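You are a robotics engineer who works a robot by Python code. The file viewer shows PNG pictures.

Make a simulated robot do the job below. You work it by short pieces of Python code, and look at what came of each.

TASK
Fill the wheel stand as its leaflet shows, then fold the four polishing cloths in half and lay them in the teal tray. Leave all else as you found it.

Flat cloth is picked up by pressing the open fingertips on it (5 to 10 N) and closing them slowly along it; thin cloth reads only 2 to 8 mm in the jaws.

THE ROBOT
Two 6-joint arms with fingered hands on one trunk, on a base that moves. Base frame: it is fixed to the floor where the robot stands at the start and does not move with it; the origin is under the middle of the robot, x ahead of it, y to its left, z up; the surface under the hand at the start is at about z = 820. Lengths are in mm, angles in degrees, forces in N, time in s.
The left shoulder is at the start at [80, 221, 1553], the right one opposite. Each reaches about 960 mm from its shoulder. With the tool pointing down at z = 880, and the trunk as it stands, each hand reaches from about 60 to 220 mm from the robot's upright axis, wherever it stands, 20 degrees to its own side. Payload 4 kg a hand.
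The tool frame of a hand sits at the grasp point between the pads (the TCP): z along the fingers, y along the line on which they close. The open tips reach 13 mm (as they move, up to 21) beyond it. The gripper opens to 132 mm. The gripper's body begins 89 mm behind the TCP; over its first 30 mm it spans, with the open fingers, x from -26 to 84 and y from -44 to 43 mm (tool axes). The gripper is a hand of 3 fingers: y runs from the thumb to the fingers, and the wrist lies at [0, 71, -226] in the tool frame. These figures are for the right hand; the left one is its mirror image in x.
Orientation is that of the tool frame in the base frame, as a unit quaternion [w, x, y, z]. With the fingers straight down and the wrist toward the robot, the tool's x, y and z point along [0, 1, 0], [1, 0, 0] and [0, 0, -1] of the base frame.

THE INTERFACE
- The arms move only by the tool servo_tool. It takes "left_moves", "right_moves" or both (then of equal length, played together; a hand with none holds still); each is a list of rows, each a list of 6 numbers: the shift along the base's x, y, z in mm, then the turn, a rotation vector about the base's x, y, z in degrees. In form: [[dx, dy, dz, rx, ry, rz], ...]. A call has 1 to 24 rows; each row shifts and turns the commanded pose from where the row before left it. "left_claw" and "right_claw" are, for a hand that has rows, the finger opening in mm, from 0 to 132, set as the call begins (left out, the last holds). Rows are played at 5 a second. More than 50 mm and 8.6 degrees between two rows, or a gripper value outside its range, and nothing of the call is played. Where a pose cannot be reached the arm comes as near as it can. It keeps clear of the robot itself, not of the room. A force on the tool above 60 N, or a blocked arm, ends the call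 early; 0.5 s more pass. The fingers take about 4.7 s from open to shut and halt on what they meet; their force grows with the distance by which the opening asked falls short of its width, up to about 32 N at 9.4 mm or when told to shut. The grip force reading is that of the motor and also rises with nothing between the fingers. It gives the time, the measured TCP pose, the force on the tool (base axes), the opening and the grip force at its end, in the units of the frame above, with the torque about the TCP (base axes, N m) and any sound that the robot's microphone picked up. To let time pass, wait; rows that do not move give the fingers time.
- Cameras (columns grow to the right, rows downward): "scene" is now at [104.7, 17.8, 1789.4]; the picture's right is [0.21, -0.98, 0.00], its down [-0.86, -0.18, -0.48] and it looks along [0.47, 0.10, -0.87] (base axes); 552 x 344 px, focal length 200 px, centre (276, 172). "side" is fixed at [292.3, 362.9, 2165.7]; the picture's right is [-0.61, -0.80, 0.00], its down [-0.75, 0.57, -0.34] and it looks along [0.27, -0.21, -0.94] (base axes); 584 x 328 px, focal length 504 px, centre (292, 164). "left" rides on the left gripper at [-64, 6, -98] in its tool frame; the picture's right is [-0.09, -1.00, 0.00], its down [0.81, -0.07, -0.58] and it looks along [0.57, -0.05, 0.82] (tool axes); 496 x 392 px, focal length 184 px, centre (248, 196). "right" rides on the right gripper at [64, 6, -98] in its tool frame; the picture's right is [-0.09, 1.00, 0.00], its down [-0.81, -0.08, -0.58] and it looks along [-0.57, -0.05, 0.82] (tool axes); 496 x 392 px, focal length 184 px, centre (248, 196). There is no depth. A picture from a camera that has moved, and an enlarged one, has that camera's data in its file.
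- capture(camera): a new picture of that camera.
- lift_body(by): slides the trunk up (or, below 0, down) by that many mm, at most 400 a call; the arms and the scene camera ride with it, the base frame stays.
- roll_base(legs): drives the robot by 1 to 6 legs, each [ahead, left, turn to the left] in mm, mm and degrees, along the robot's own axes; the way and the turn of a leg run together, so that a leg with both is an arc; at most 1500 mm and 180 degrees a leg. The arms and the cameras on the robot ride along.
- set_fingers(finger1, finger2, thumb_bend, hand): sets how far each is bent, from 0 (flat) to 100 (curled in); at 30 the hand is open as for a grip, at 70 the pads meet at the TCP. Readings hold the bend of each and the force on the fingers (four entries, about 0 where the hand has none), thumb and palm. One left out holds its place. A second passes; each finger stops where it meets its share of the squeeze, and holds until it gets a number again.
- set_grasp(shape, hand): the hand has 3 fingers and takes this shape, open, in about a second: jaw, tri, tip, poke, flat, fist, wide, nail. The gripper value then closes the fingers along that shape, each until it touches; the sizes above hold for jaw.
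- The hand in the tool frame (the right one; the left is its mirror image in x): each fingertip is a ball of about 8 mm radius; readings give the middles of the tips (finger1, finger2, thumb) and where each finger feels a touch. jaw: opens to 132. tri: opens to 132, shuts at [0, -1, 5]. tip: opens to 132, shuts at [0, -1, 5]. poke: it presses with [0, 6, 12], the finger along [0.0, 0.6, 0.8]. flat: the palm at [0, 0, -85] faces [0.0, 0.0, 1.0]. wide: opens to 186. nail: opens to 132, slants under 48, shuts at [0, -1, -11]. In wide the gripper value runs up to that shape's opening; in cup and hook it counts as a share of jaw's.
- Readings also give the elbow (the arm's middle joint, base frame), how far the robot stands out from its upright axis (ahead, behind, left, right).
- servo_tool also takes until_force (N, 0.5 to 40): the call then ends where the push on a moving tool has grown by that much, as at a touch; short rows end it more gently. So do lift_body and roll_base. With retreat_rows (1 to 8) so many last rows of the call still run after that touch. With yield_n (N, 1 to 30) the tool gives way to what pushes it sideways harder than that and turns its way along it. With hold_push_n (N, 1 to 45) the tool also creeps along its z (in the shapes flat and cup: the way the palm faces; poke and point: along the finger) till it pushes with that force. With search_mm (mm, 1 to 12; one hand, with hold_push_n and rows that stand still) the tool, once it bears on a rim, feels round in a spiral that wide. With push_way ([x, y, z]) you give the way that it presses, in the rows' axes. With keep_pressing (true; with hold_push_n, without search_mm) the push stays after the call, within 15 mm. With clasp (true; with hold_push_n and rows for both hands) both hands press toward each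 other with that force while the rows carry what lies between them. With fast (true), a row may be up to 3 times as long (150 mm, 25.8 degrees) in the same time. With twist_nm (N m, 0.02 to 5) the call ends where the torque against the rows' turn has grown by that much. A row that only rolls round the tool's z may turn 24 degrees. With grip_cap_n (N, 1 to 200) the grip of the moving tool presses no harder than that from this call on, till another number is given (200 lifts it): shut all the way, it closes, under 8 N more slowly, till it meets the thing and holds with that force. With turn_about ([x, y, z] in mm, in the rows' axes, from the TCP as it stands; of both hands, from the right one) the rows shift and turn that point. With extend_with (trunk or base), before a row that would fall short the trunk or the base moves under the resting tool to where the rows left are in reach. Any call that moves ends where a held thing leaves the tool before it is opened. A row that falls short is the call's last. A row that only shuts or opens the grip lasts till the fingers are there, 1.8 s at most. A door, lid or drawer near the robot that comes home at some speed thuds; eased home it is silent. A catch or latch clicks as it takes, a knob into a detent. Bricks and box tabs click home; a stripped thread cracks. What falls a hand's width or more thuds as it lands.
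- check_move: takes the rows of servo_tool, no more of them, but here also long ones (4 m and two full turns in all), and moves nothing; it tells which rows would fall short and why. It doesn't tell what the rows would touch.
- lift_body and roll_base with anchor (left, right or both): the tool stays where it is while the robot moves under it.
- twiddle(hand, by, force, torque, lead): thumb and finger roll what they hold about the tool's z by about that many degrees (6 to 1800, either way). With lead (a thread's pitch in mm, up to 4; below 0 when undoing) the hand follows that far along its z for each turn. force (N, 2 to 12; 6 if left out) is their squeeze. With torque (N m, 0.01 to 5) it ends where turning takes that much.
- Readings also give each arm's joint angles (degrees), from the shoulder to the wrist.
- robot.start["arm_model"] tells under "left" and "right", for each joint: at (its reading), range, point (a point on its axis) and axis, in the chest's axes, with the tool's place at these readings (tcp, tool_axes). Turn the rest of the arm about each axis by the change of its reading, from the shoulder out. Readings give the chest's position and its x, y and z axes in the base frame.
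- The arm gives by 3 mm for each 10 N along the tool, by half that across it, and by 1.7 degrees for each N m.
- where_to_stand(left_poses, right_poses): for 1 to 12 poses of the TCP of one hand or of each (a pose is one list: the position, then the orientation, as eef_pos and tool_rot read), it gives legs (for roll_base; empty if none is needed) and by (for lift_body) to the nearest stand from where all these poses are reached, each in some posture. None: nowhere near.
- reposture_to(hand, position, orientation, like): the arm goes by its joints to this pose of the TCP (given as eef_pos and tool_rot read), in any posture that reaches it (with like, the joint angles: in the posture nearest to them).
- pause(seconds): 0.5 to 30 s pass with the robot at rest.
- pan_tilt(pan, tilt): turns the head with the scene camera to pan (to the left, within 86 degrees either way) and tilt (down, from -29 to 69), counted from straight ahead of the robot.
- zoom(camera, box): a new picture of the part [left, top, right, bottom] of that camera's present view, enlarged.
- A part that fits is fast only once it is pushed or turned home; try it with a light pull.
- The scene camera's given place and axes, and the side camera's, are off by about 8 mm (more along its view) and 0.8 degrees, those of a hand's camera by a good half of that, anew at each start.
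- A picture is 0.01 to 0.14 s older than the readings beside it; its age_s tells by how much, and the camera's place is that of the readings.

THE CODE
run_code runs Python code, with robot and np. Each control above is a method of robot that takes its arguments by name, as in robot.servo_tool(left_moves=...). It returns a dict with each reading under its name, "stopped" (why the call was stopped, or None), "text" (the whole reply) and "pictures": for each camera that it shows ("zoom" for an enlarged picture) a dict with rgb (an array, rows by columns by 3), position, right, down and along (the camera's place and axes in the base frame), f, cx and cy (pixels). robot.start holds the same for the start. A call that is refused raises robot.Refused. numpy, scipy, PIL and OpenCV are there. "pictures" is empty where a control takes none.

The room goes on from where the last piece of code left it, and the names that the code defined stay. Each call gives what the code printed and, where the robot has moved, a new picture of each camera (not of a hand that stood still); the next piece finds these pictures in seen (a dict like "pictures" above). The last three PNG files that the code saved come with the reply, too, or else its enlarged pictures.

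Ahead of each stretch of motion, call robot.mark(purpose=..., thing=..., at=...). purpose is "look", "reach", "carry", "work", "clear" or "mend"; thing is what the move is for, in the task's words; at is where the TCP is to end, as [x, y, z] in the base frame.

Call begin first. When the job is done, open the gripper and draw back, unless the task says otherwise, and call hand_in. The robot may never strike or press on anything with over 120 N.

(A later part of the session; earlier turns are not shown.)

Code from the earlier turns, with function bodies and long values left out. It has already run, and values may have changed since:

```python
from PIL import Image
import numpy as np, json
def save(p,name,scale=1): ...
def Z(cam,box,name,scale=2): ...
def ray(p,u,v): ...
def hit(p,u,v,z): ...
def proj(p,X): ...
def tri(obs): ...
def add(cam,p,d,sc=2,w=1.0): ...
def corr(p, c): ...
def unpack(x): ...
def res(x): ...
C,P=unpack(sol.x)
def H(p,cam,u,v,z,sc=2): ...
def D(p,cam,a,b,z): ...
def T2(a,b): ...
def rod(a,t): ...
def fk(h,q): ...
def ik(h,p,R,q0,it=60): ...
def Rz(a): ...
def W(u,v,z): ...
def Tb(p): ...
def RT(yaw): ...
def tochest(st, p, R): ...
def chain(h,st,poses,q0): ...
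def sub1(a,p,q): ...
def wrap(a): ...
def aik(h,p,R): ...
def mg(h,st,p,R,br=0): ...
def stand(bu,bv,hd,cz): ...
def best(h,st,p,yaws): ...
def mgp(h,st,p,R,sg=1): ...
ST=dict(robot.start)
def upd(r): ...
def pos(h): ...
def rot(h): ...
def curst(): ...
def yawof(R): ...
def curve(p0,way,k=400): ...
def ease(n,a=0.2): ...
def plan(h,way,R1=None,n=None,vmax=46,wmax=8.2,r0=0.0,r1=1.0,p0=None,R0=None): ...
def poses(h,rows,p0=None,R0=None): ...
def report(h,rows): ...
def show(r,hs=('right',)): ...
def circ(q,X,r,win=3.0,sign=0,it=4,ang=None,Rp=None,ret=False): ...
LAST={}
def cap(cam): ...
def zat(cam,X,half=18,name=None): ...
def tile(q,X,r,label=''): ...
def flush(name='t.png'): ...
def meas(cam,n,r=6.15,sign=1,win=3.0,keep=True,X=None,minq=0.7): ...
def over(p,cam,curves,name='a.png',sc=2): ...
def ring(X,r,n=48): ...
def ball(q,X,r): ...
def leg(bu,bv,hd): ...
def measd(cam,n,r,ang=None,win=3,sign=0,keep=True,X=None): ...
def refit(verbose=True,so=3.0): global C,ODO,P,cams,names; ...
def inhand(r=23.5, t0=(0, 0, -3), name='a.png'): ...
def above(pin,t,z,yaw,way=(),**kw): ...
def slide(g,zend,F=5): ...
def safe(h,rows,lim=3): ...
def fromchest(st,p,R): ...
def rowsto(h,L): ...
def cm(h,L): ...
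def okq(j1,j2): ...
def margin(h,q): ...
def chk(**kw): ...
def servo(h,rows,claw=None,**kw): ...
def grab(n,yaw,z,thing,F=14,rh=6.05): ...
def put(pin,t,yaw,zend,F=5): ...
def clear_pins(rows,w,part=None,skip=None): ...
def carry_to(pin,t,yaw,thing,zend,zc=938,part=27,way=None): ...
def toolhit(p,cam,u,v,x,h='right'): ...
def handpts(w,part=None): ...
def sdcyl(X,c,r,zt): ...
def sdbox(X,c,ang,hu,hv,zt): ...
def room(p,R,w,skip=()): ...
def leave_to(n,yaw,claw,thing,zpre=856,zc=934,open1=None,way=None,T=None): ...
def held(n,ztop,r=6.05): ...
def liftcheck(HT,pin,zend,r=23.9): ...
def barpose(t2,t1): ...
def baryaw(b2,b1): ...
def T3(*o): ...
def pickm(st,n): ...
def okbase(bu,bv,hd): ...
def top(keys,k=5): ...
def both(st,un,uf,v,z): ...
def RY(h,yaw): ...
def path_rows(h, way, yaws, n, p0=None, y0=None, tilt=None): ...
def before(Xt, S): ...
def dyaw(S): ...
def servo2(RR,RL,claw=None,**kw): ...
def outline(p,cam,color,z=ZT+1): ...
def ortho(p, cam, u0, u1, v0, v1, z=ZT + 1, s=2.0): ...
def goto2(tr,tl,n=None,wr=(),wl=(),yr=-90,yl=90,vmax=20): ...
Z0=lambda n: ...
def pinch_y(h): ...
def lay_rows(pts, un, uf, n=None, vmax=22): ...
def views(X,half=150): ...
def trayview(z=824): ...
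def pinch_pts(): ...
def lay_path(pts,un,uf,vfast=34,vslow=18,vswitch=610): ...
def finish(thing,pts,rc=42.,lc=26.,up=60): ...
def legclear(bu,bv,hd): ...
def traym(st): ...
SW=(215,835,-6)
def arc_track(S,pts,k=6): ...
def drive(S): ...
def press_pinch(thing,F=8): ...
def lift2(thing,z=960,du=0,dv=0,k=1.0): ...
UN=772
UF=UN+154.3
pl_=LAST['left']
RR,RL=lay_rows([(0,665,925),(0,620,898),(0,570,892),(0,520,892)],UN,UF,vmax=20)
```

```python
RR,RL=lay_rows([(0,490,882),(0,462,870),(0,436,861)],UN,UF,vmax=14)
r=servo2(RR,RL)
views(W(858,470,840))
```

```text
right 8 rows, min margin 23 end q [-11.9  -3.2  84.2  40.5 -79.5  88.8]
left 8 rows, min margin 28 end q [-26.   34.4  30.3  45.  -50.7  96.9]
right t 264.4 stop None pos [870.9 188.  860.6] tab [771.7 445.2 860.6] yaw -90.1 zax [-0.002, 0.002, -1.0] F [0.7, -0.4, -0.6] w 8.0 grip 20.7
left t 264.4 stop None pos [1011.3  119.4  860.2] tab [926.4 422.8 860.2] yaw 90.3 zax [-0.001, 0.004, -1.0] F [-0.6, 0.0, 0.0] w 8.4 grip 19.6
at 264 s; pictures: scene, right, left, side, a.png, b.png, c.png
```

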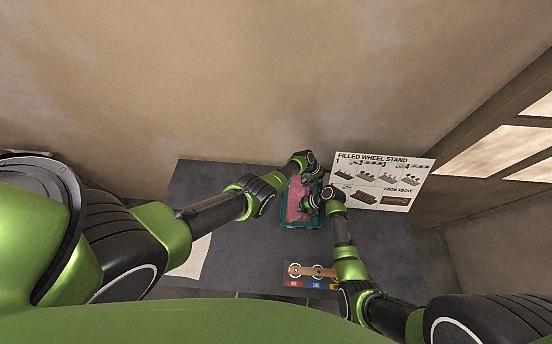

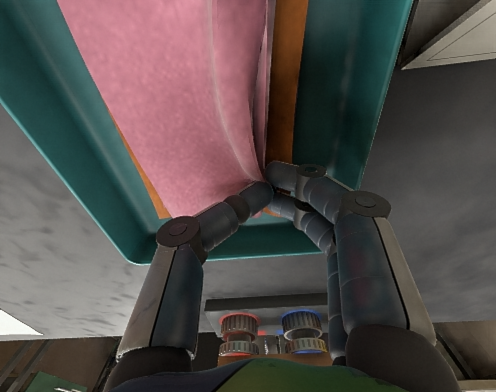

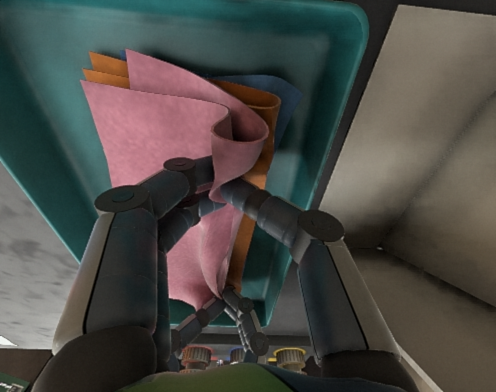

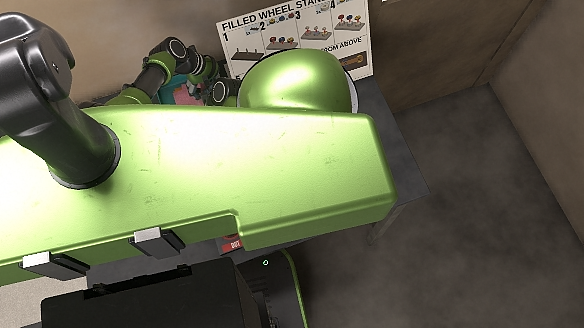

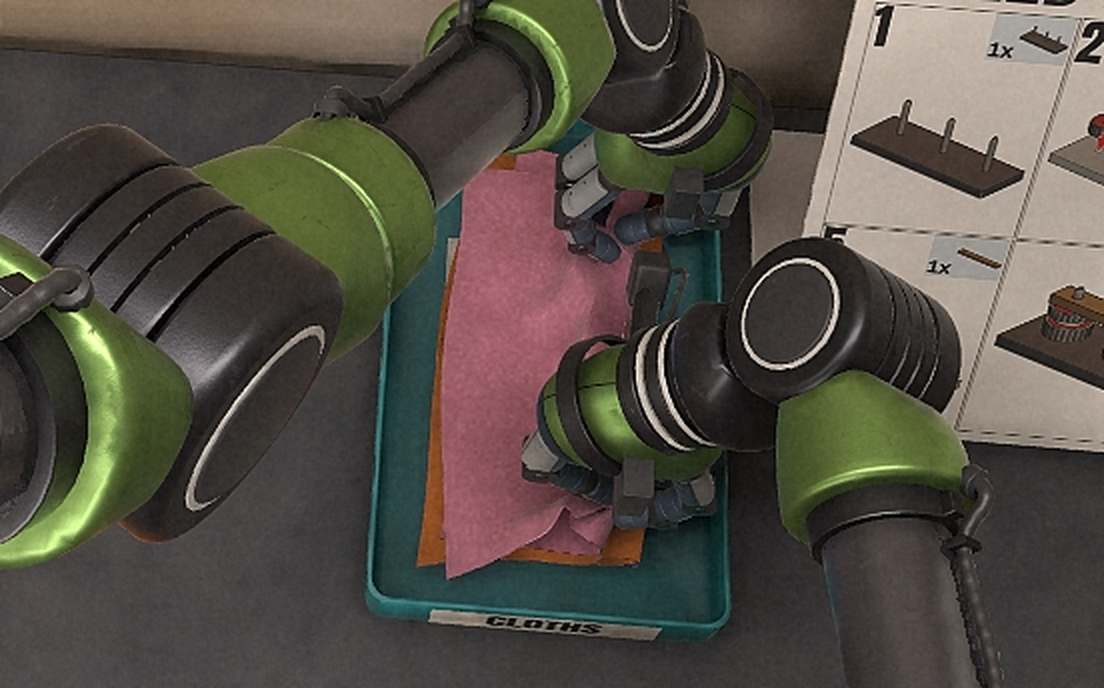

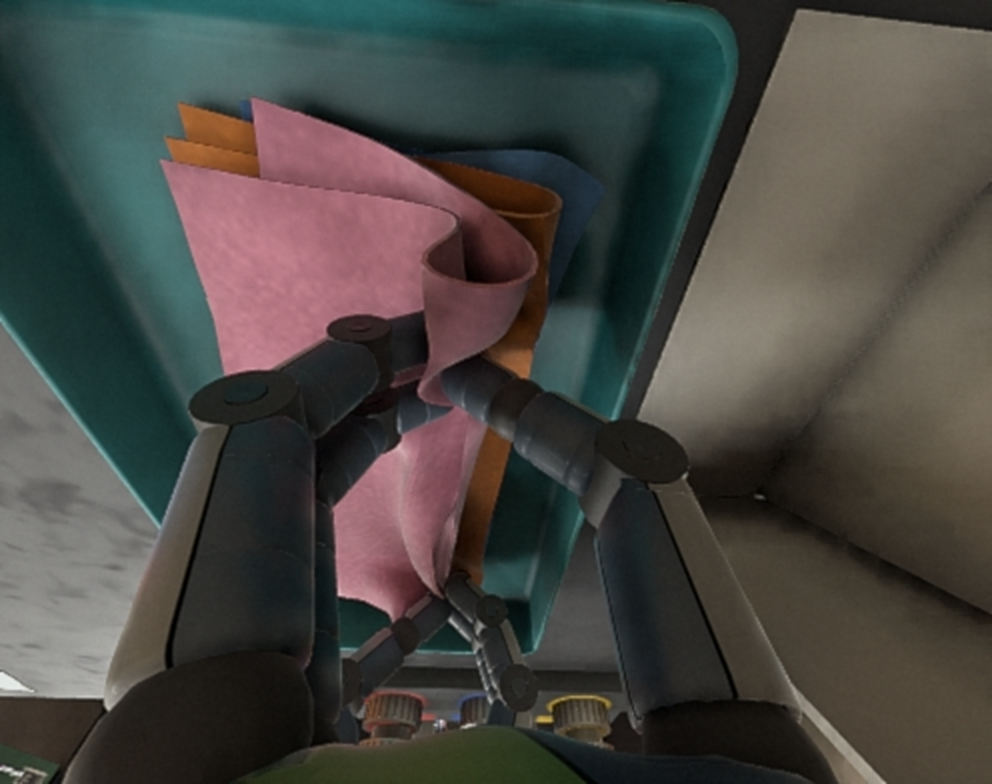

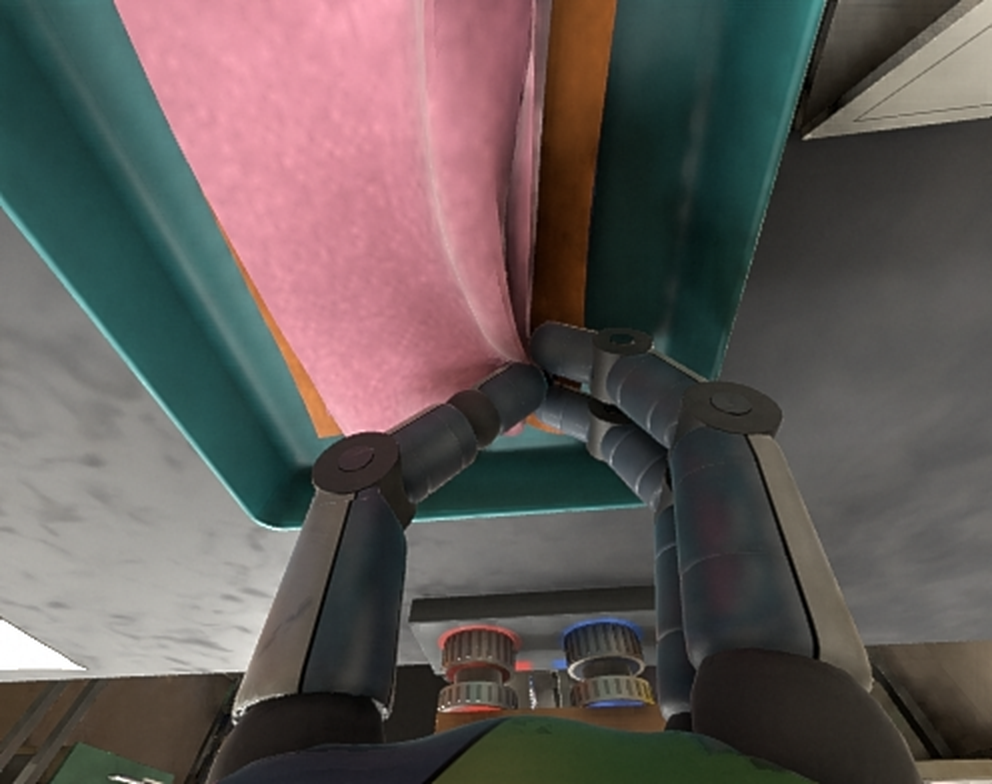

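```python
RR,RL=lay_rows([(0,431,860)],UN,UF,vmax=6)
r=servo2(RR,RL)
robot.mark(purpose='clear',thing='pink polishing cloth',at=(pos('right')+[0,0,60]).tolist())
servo2(Z0(2),Z0(2),right_claw=38.,left_claw=28.)
RR,RL=goto2(pos('right')+[0,0,60],pos('left')+[0,0,60],vmax=17)
servo2(RR,RL)
views(W(858,470,835))
```

```text
right 1 rows, min margin 22 end q [-11.1  -3.3  84.1  40.5 -79.8  88.1]
left 1 rows, min margin 25 end q [-26.5  35.9  27.4  45.8 -49.4  96. ]
right t 265.1 stop None pos [869.7 183.4 860. ] tab [772.  440.5 860. ] yaw -90.1 zax [-0.002, 0.002, -1.0] F [0.6, -0.2, 0.2] w 8.0 grip 19.7
left t 265.1 stop None pos [1009.9  114.2  860.2] tab [926.6 417.5 860.2] yaw 90.0 zax [0.006, -0.003, -1.0] F [-0.5, 0.2, 0.7] w 8.4 grip 20.0
right t 266.7 stop None pos [869.8 183.4 860. ] tab [772.1 440.5 860. ] yaw -90.1 zax [-0.002, 0.0, -1.0] F [0.0, 0.0, 0.1] w 38.2 grip 0.0
left t 266.7 stop None pos [1009.9  114.6  860.2] tab [926.5 417.8 860.2] yaw 89.9 zax [0.004, -0.003, -1.0] F [0.1, 0.2, 0.0] w 27.9 grip 0.1
right t 268.3 stop None pos [869.6 183.7 920.1] tab [771.8 440.7 920.1] yaw -90.1 zax [-0.002, 0.0, -1.0] F [0.0, 0.4, -0.3] w 38.2 grip 0.0
left t 268.3 stop None pos [1009.3  115.6  921.2] tab [925.6 418.6 921.2] yaw 90.3 zax [-0.003, -0.004, -1.0] F [0.4, -0.4, 0.1] w 27.9 grip 0.1
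at 268 s; pictures: scene, right, left, side, a.png, b.png, c.png
```

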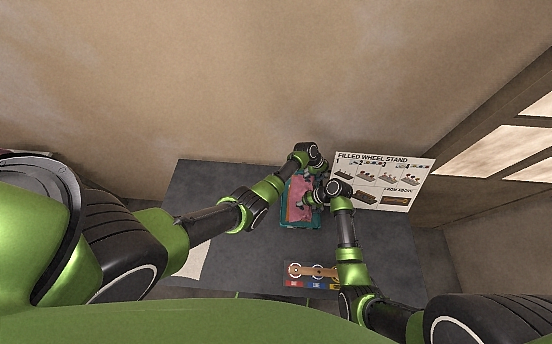

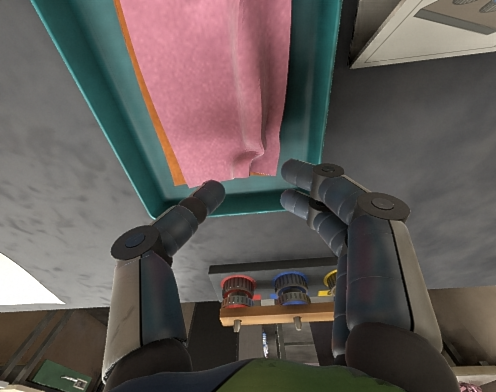

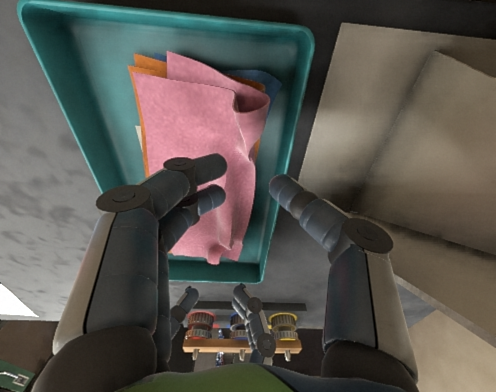

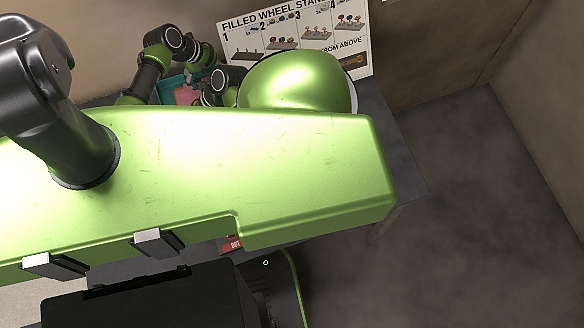

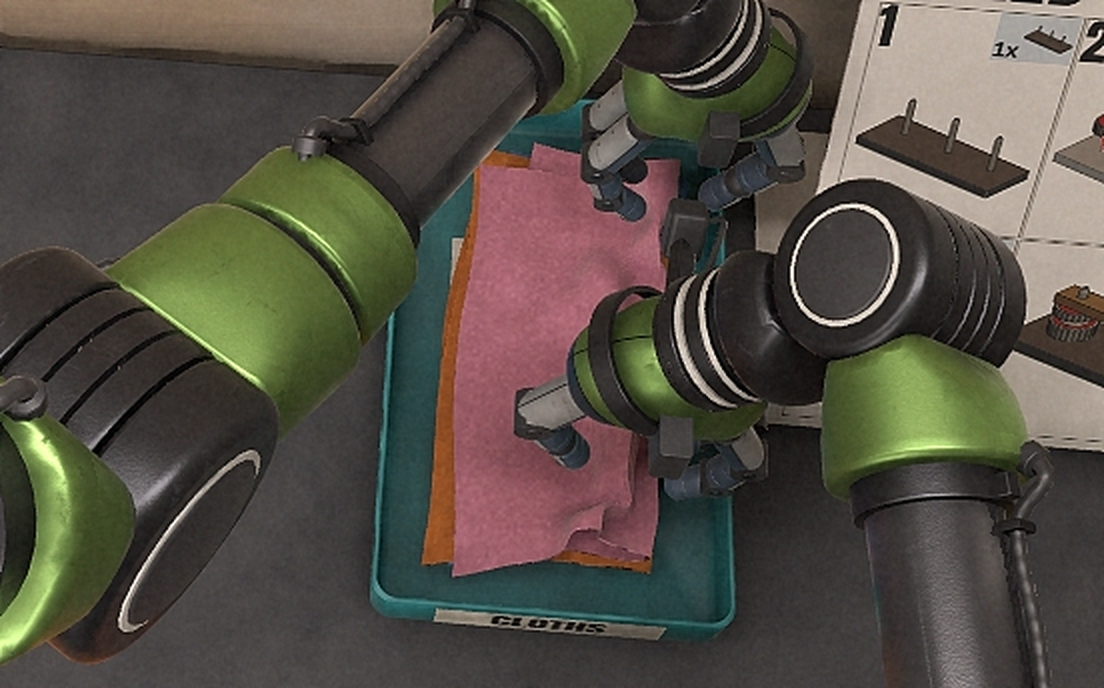

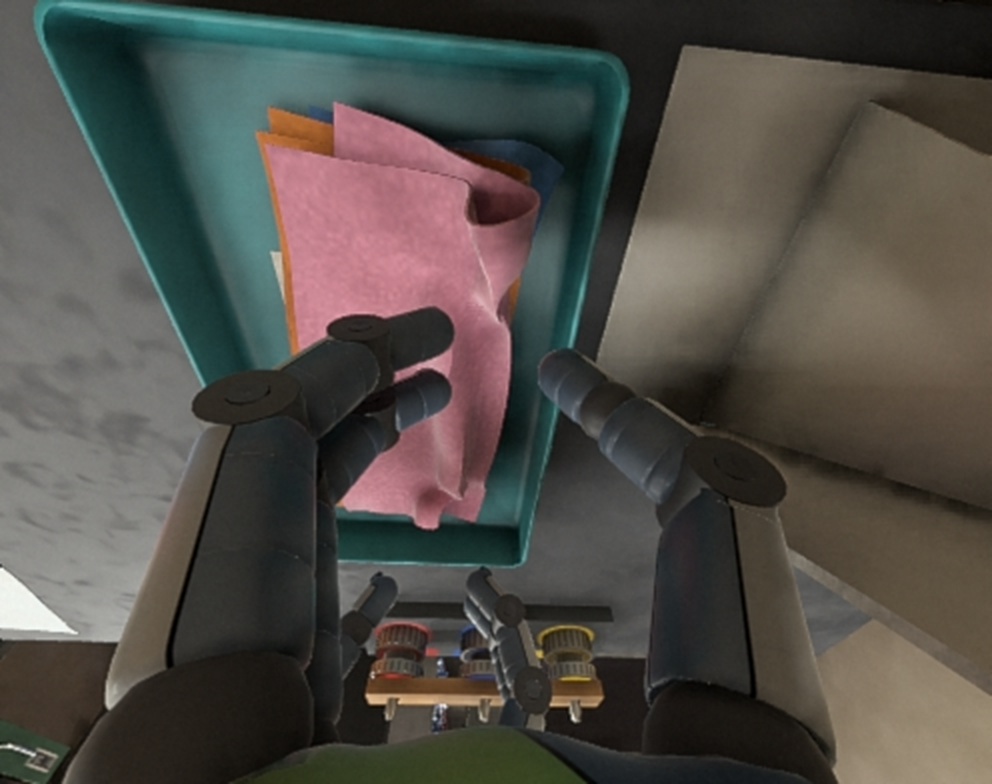

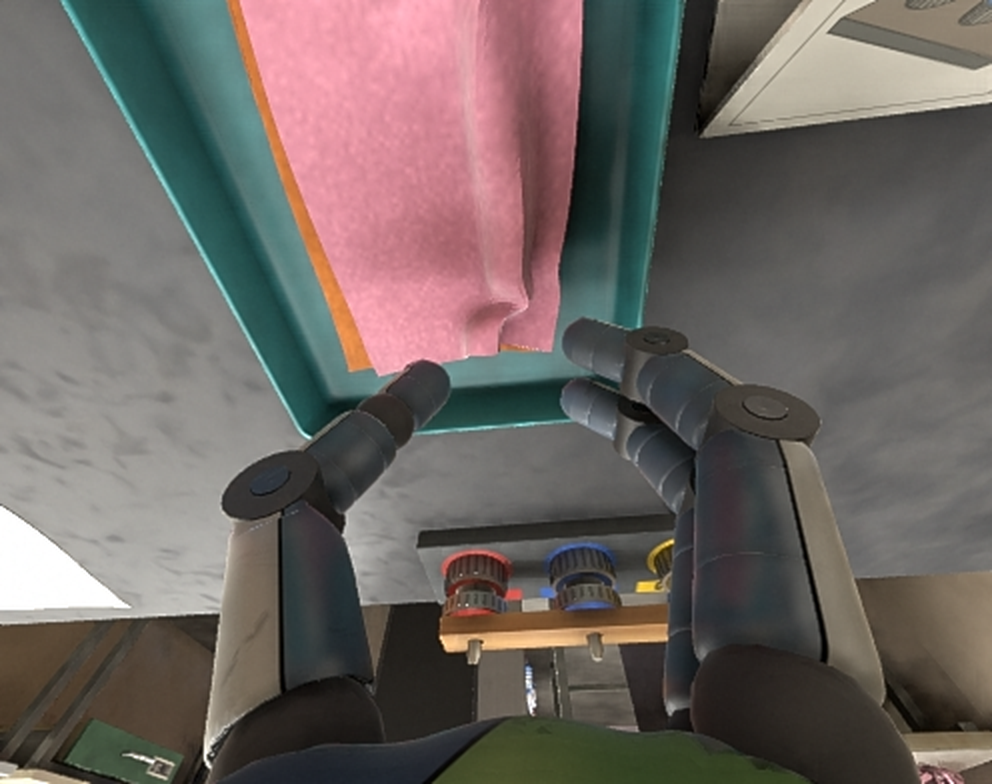

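```python
zs_=zat('scene',W(858,470,830),130)
a=ortho(zs_,'scene',700,1020,370,570,z=832,s=2.2);b=ortho(LAST['left'],'left',700,1020,370,570,z=832,s=2.2);c=ortho(LAST['right'],'right',700,1020,370,570,z=832,s=2.2)
Image.fromarray(np.hstack([a,b,c])).save('a.png')
zat('scene',W(750,470,830),45,'b.png');Z('left',[115,35,295,180],'c.png');
```

```text
at 268 s; pictures: a.png, b.png, c.png
```

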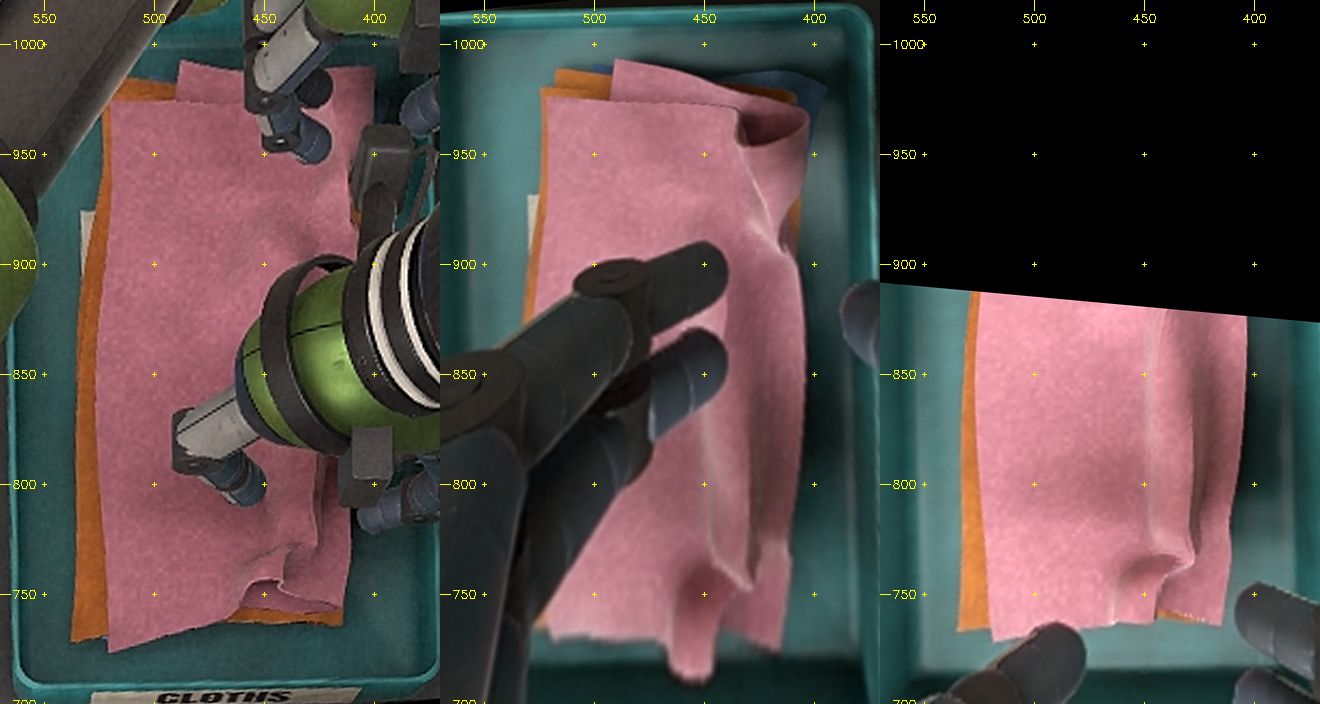

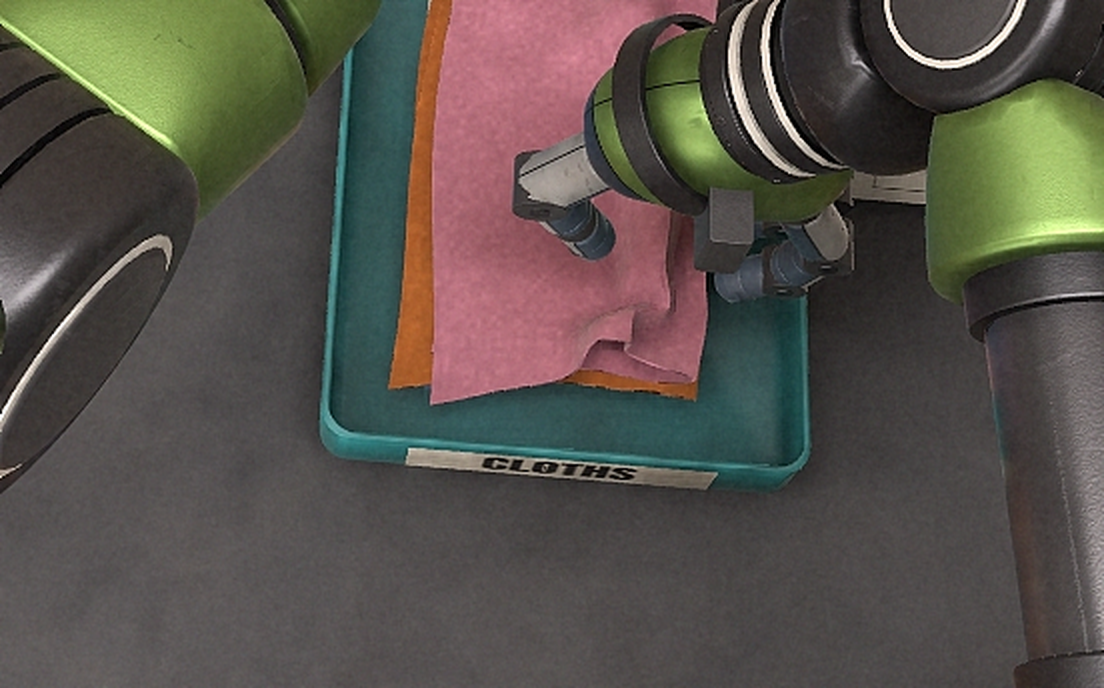

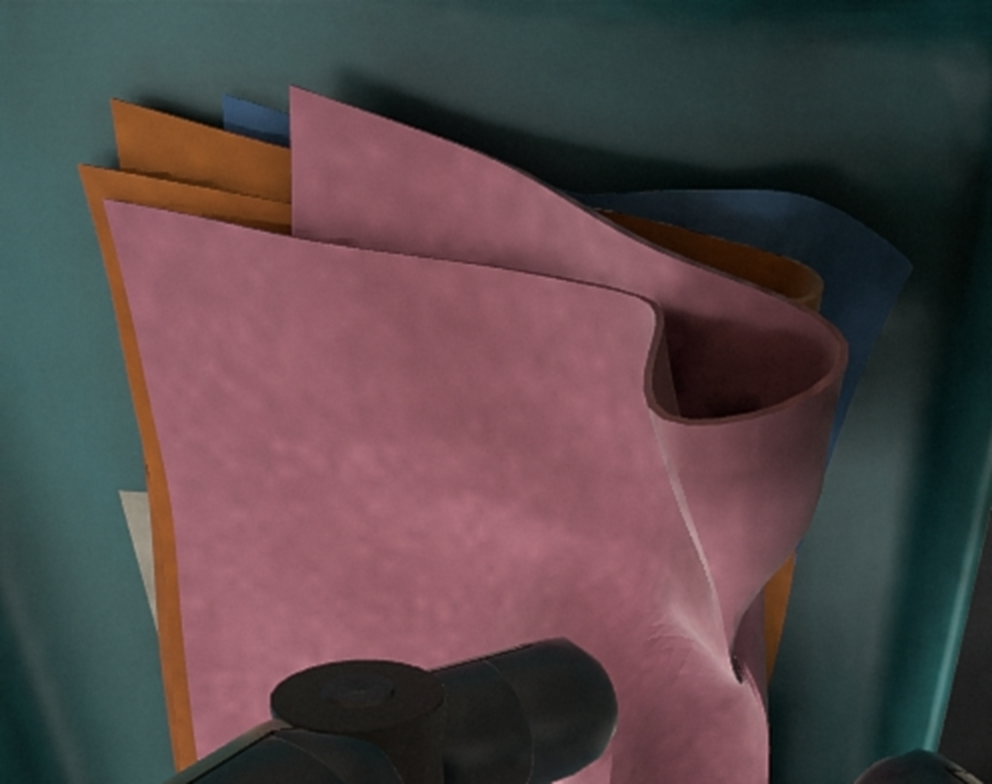

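```python
print(Tb(tri([(LAST['left'],134,73),(corr(zs_,C['scene']),)+tuple(proj(corr(zs_,C['scene']),W(974.5,519.5,832)))])))
robot.mark(purpose='mend',thing='pink polishing cloth',at=W(948,444,846).tolist())
rows=plan('left',[W(938,455,900),W(942,468,868),W(942,468,853)],RT(90),vmax=18);safe('left',rows);chk(left=rows)
r=servo('left',rows)
r=servo('left',[[0,0,-2,0,0,0]]*3+[[0,0,-1,0,0,0]],until_force=3)
print(ST['left_finger forces'],ST.get('left_touch'))
save(cap('left'),'b.png',2)
```

```text
[975.2 520.  831.8]
left 7 rows, min margin 29 end q [-20.9  33.   31.3  45.5 -53.7  92.5]
left t 270.2 stop None pos [1040.7  157.4  852.7] tab [942.8 468.  852.7] yaw 89.9 zax [0.001, -0.004, -1.0] F [-0.6, 0.1, 0.7] w 27.9 grip 0.0
left t 271.7 stop None pos [1040.4  157.2  845.8] tab [942.5 467.7 845.8] yaw 89.9 zax [0.003, -0.005, -1.0] F [-0.2, -0.3, 0.8] w 27.9 grip 0.0
[0.0, 0.1, 0.0, 0.1, 0.0, 0.0] None
at 272 s; pictures: scene, left, side, b.png
```

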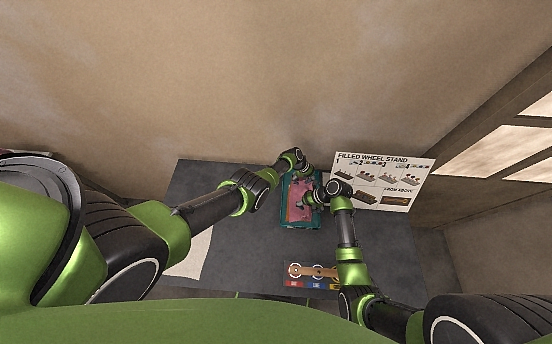

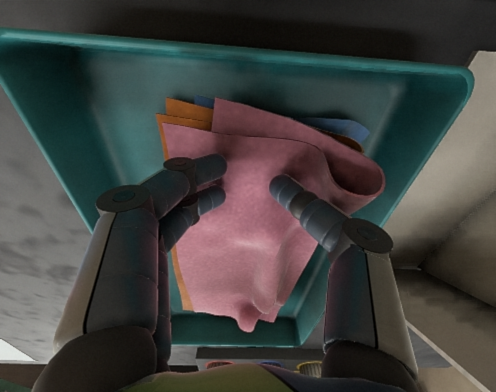

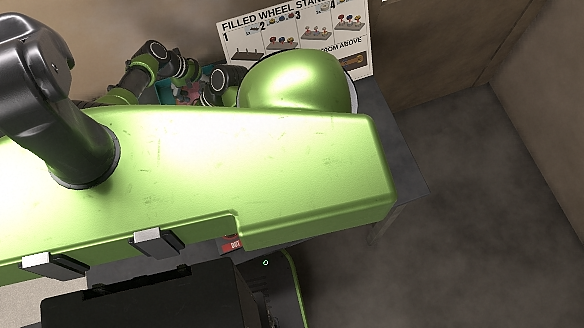

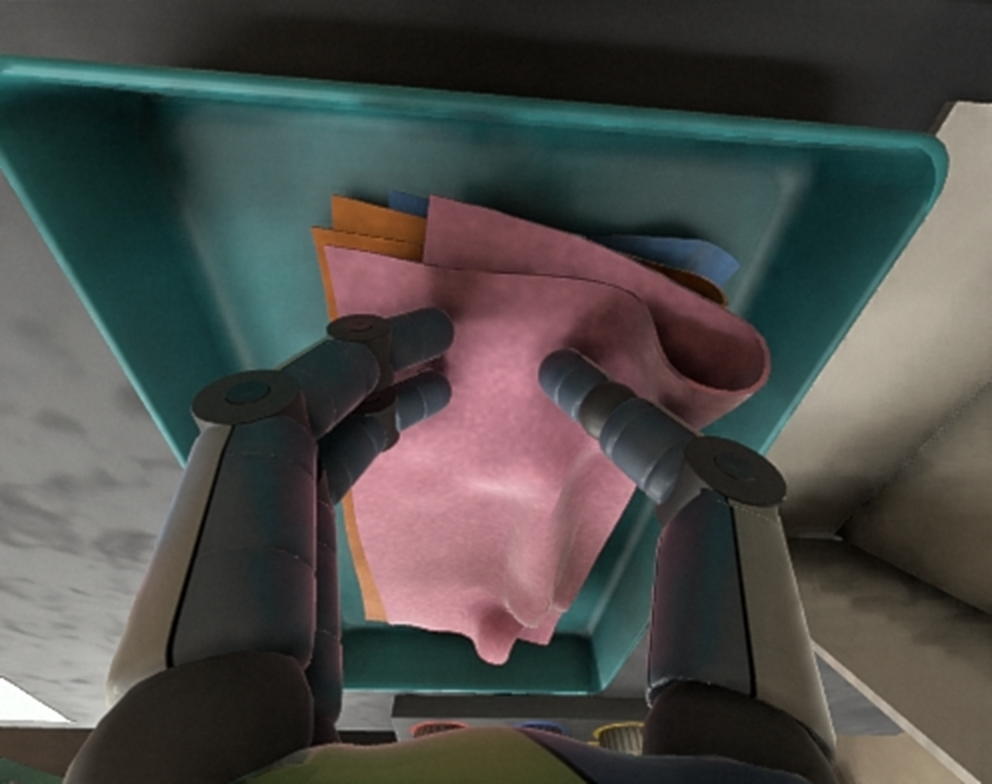

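```python
d=W(3,-12,0)/3
r=servo('left',[np.r_[d,0,0,0]]*3)
pl_=cap('left');a=ortho(pl_,'left',880,1020,370,570,z=831,s=4);Image.fromarray(a).save('a.png')
```

```text
left t 272.9 stop None pos [1039.2  146.6  845.9] tab [944.6 457.3 845.9] yaw 89.9 zax [0.005, 0.005, -1.0] F [0.6, -0.2, -0.5] w 28.1 grip 0.1
at 273 s; pictures: scene, left, side, a.png
```

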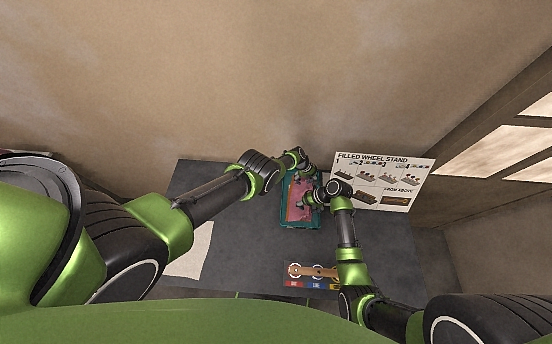

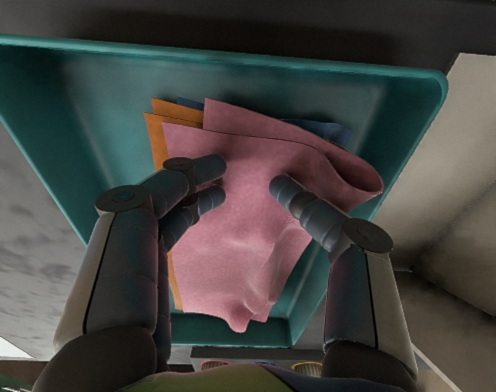

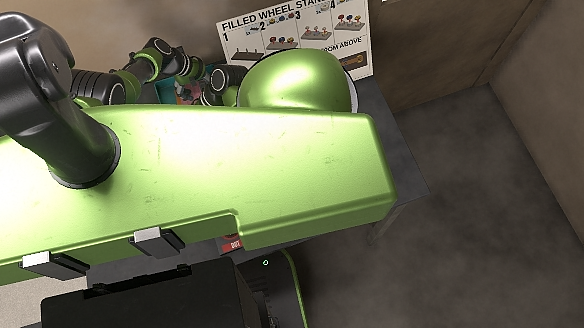

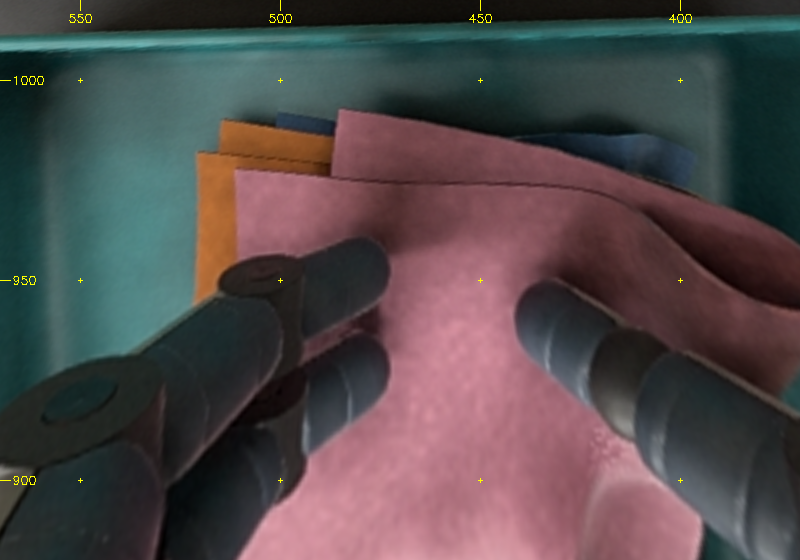

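```python
d=W(5,-10,0)/3
r=servo('left',[[0,0,1.5,0,0,0]]+[np.r_[d,0,0,0]]*3+[[0,0,4,0,0,0],[0,0,10,0,0,0],[0,0,16,0,0,0],[0,0,20,0,0,0],[0,0,14,0,0,0]])
pl_=cap('left');a=ortho(pl_,'left',880,1020,370,570,z=831,s=4);Image.fromarray(a).save('a.png');save(pl_,'b.png',2)
cap('scene');zat('scene',W(858,470,830),130,'c.png');
```

```text
left t 273.5 stop None pos [1039.6  145.3  846.4] tab [945.4 456.1 846.4] yaw 89.9 zax [0.003, 0.006, -1.0] F [-0.7, -1.2, 0.4] w 28.1 grip 0.0
!! left hand out of reach, approached as far as the arm can: row 2 (row 2: the arm is stretched; short by 4.0 mm and 0.0 degrees)
at 274 s; pictures: scene, side, a.png, b.png, c.png
```

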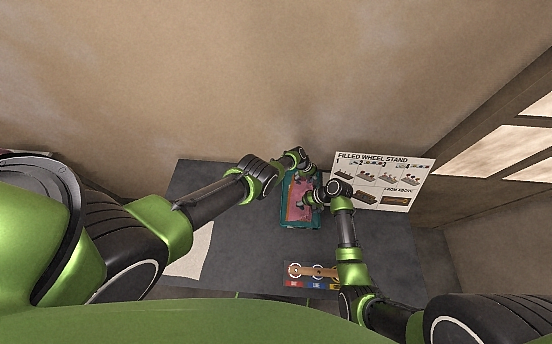

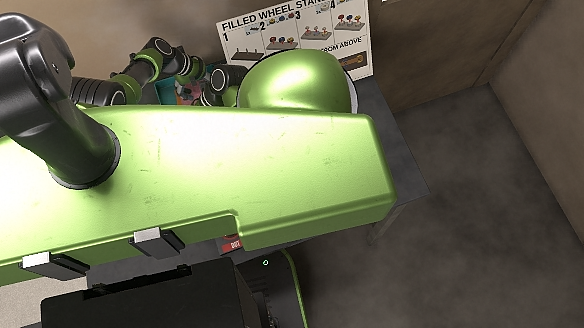

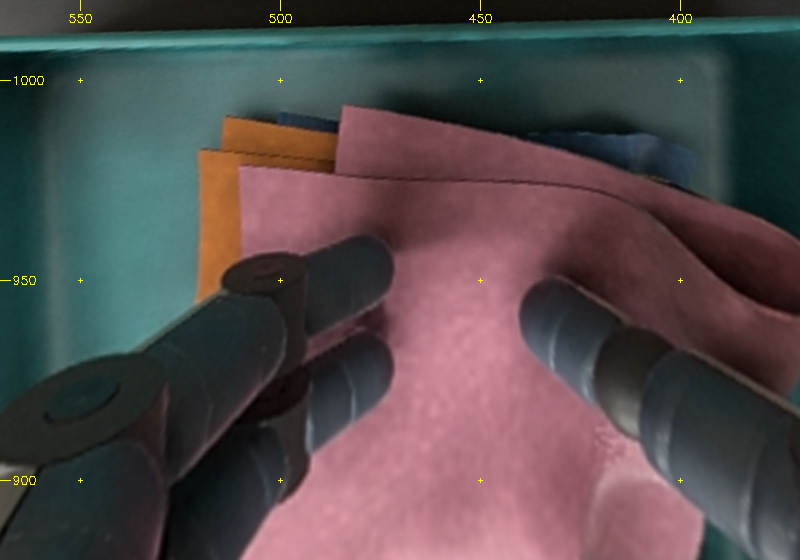

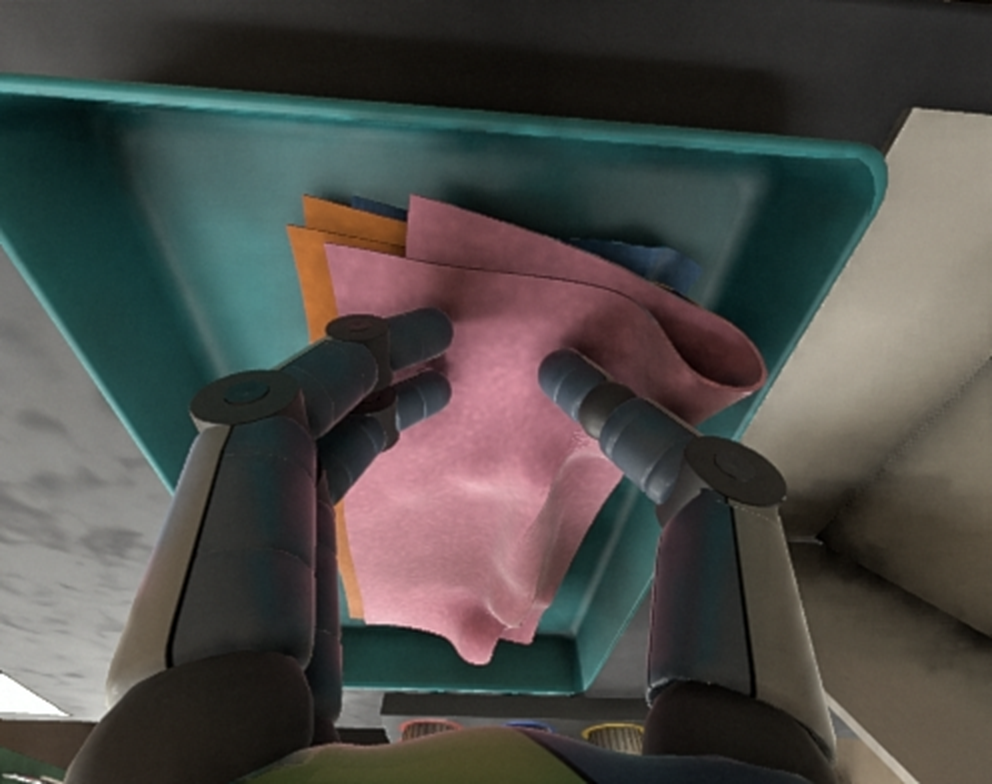

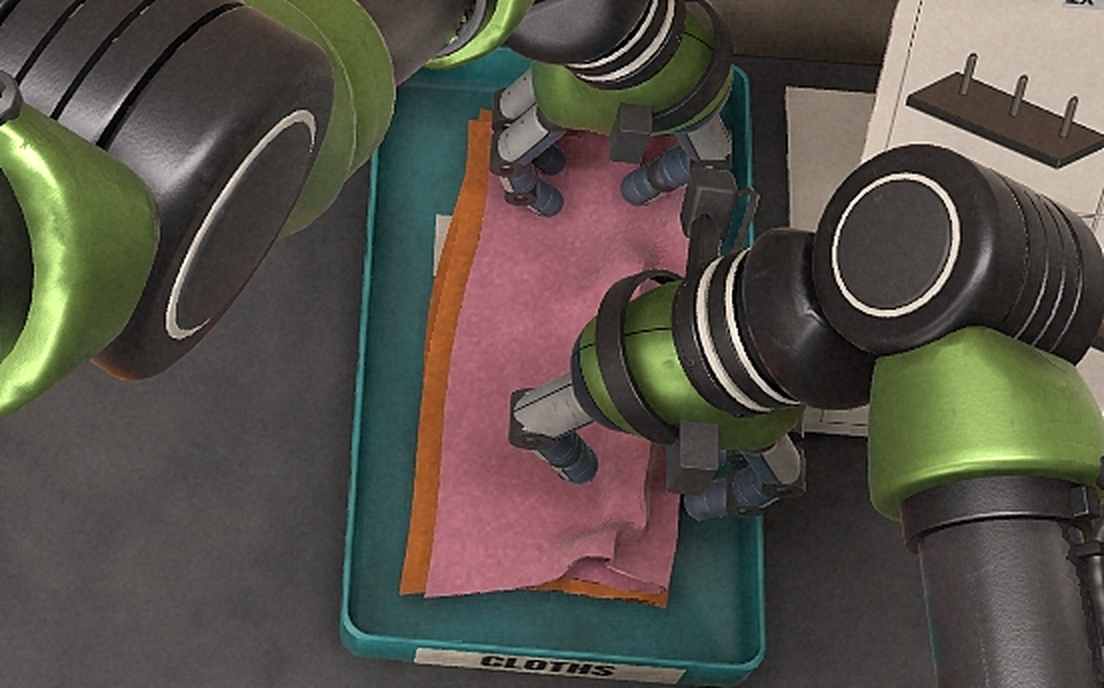

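```python
pl0=LAST['left']
dy=dyaw(SW);tr=before((488,1009,875),SW);tl=before((660,1005,875),SW);print(Tb(tr),Tb(tl),dy)
robot.mark(purpose='reach',thing='white polishing cloth',at=W(488,1009,835).tolist())
pl=pos('left')
RR,RL=goto2(tr,tl,wr=[pos('right')+W(-2,8,0),W(755,510,920),W(710,610,910)],wl=[pl+[0,0,40],W(930,520,915),W(878,615,910)],yr=-90+dy,yl=90+dy,vmax=34)
safe('right',RR);safe('left',RL);chk(right=RR,left=RL)
sepc=[np.linalg.norm(a[0]-b[0]) for a,b in zip(poses('right',RR),poses('left',RL))];print(np.round(sepc))
r=servo2(RR[:3],RL[:3]);pl1=cap('left');save(pl1,'c.png',2)
r=servo2(RR[3:],RL[3:],right_claw=38.,left_claw=47.)
drive(SW)
trayview(832)
```

```text
[637.6 740.  875. ] [809.6 736.  875. ] 0.0
right 13 rows, min margin 24 end q [-63.3   3.2  79.6  26.7 -50.8 136.3]
left 13 rows, min margin 20 end q [ 10.9  -5.2  88.6  39.9 -88.2  82.1]
[186. 186. 186. 188. 188. 185. 181. 177. 175. 174. 173. 172. 172.]
right t 275.5 stop None pos [875.3 250.3 920.1] tab [756.9 505.9 920.1] yaw -90.1 zax [0.004, 0.001, -1.0] F [-0.1, -0.4, 0.4] w 38.3 grip 0.0
left t 275.5 stop None pos [1041.8  170.4  907.9] tab [939.8 480.7 907.9] yaw 89.9 zax [0.002, -0.002, -1.0] F [-0.7, -0.5, -0.5] w 28.1 grip 0.1
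right t 278.5 stop None pos [834.  510.9 875.2] tab [637.9 741.4 875.2] yaw -89.7 zax [0.001, -0.004, -1.0] F [-0.1, -0.4, 0.4] w 38.3 grip 0.0
left t 278.5 stop None pos [995.6 453.9 876.4] tab [809.2 736.5 876.4] yaw 89.9 zax [0.002, -0.002, -1.0] F [-0.7, 0.0, -1.1] w 46.6 grip 0.0
right t 280.4 stop None pos [773.9 810.3 875.3] tab [ 489.1 1008.1  875.3] yaw -89.7 zax [0.005, -0.009, -1.0] F [-0.1, -0.2, -0.2] w 38.3 grip 0.0
left t 280.4 stop None pos [935.5 752.7 877.4] tab [ 660.6 1002.6  877.4] yaw 89.9 zax [0.003, -0.007, -1.0] F [0.3, -0.1, -0.4] w 46.6 grip 0.0
None [456.9, 730.1, -24.2] [211.8 834.8   0. ]
at 280 s; pictures: scene, right, left, side, c.png, b.png, a.png
```

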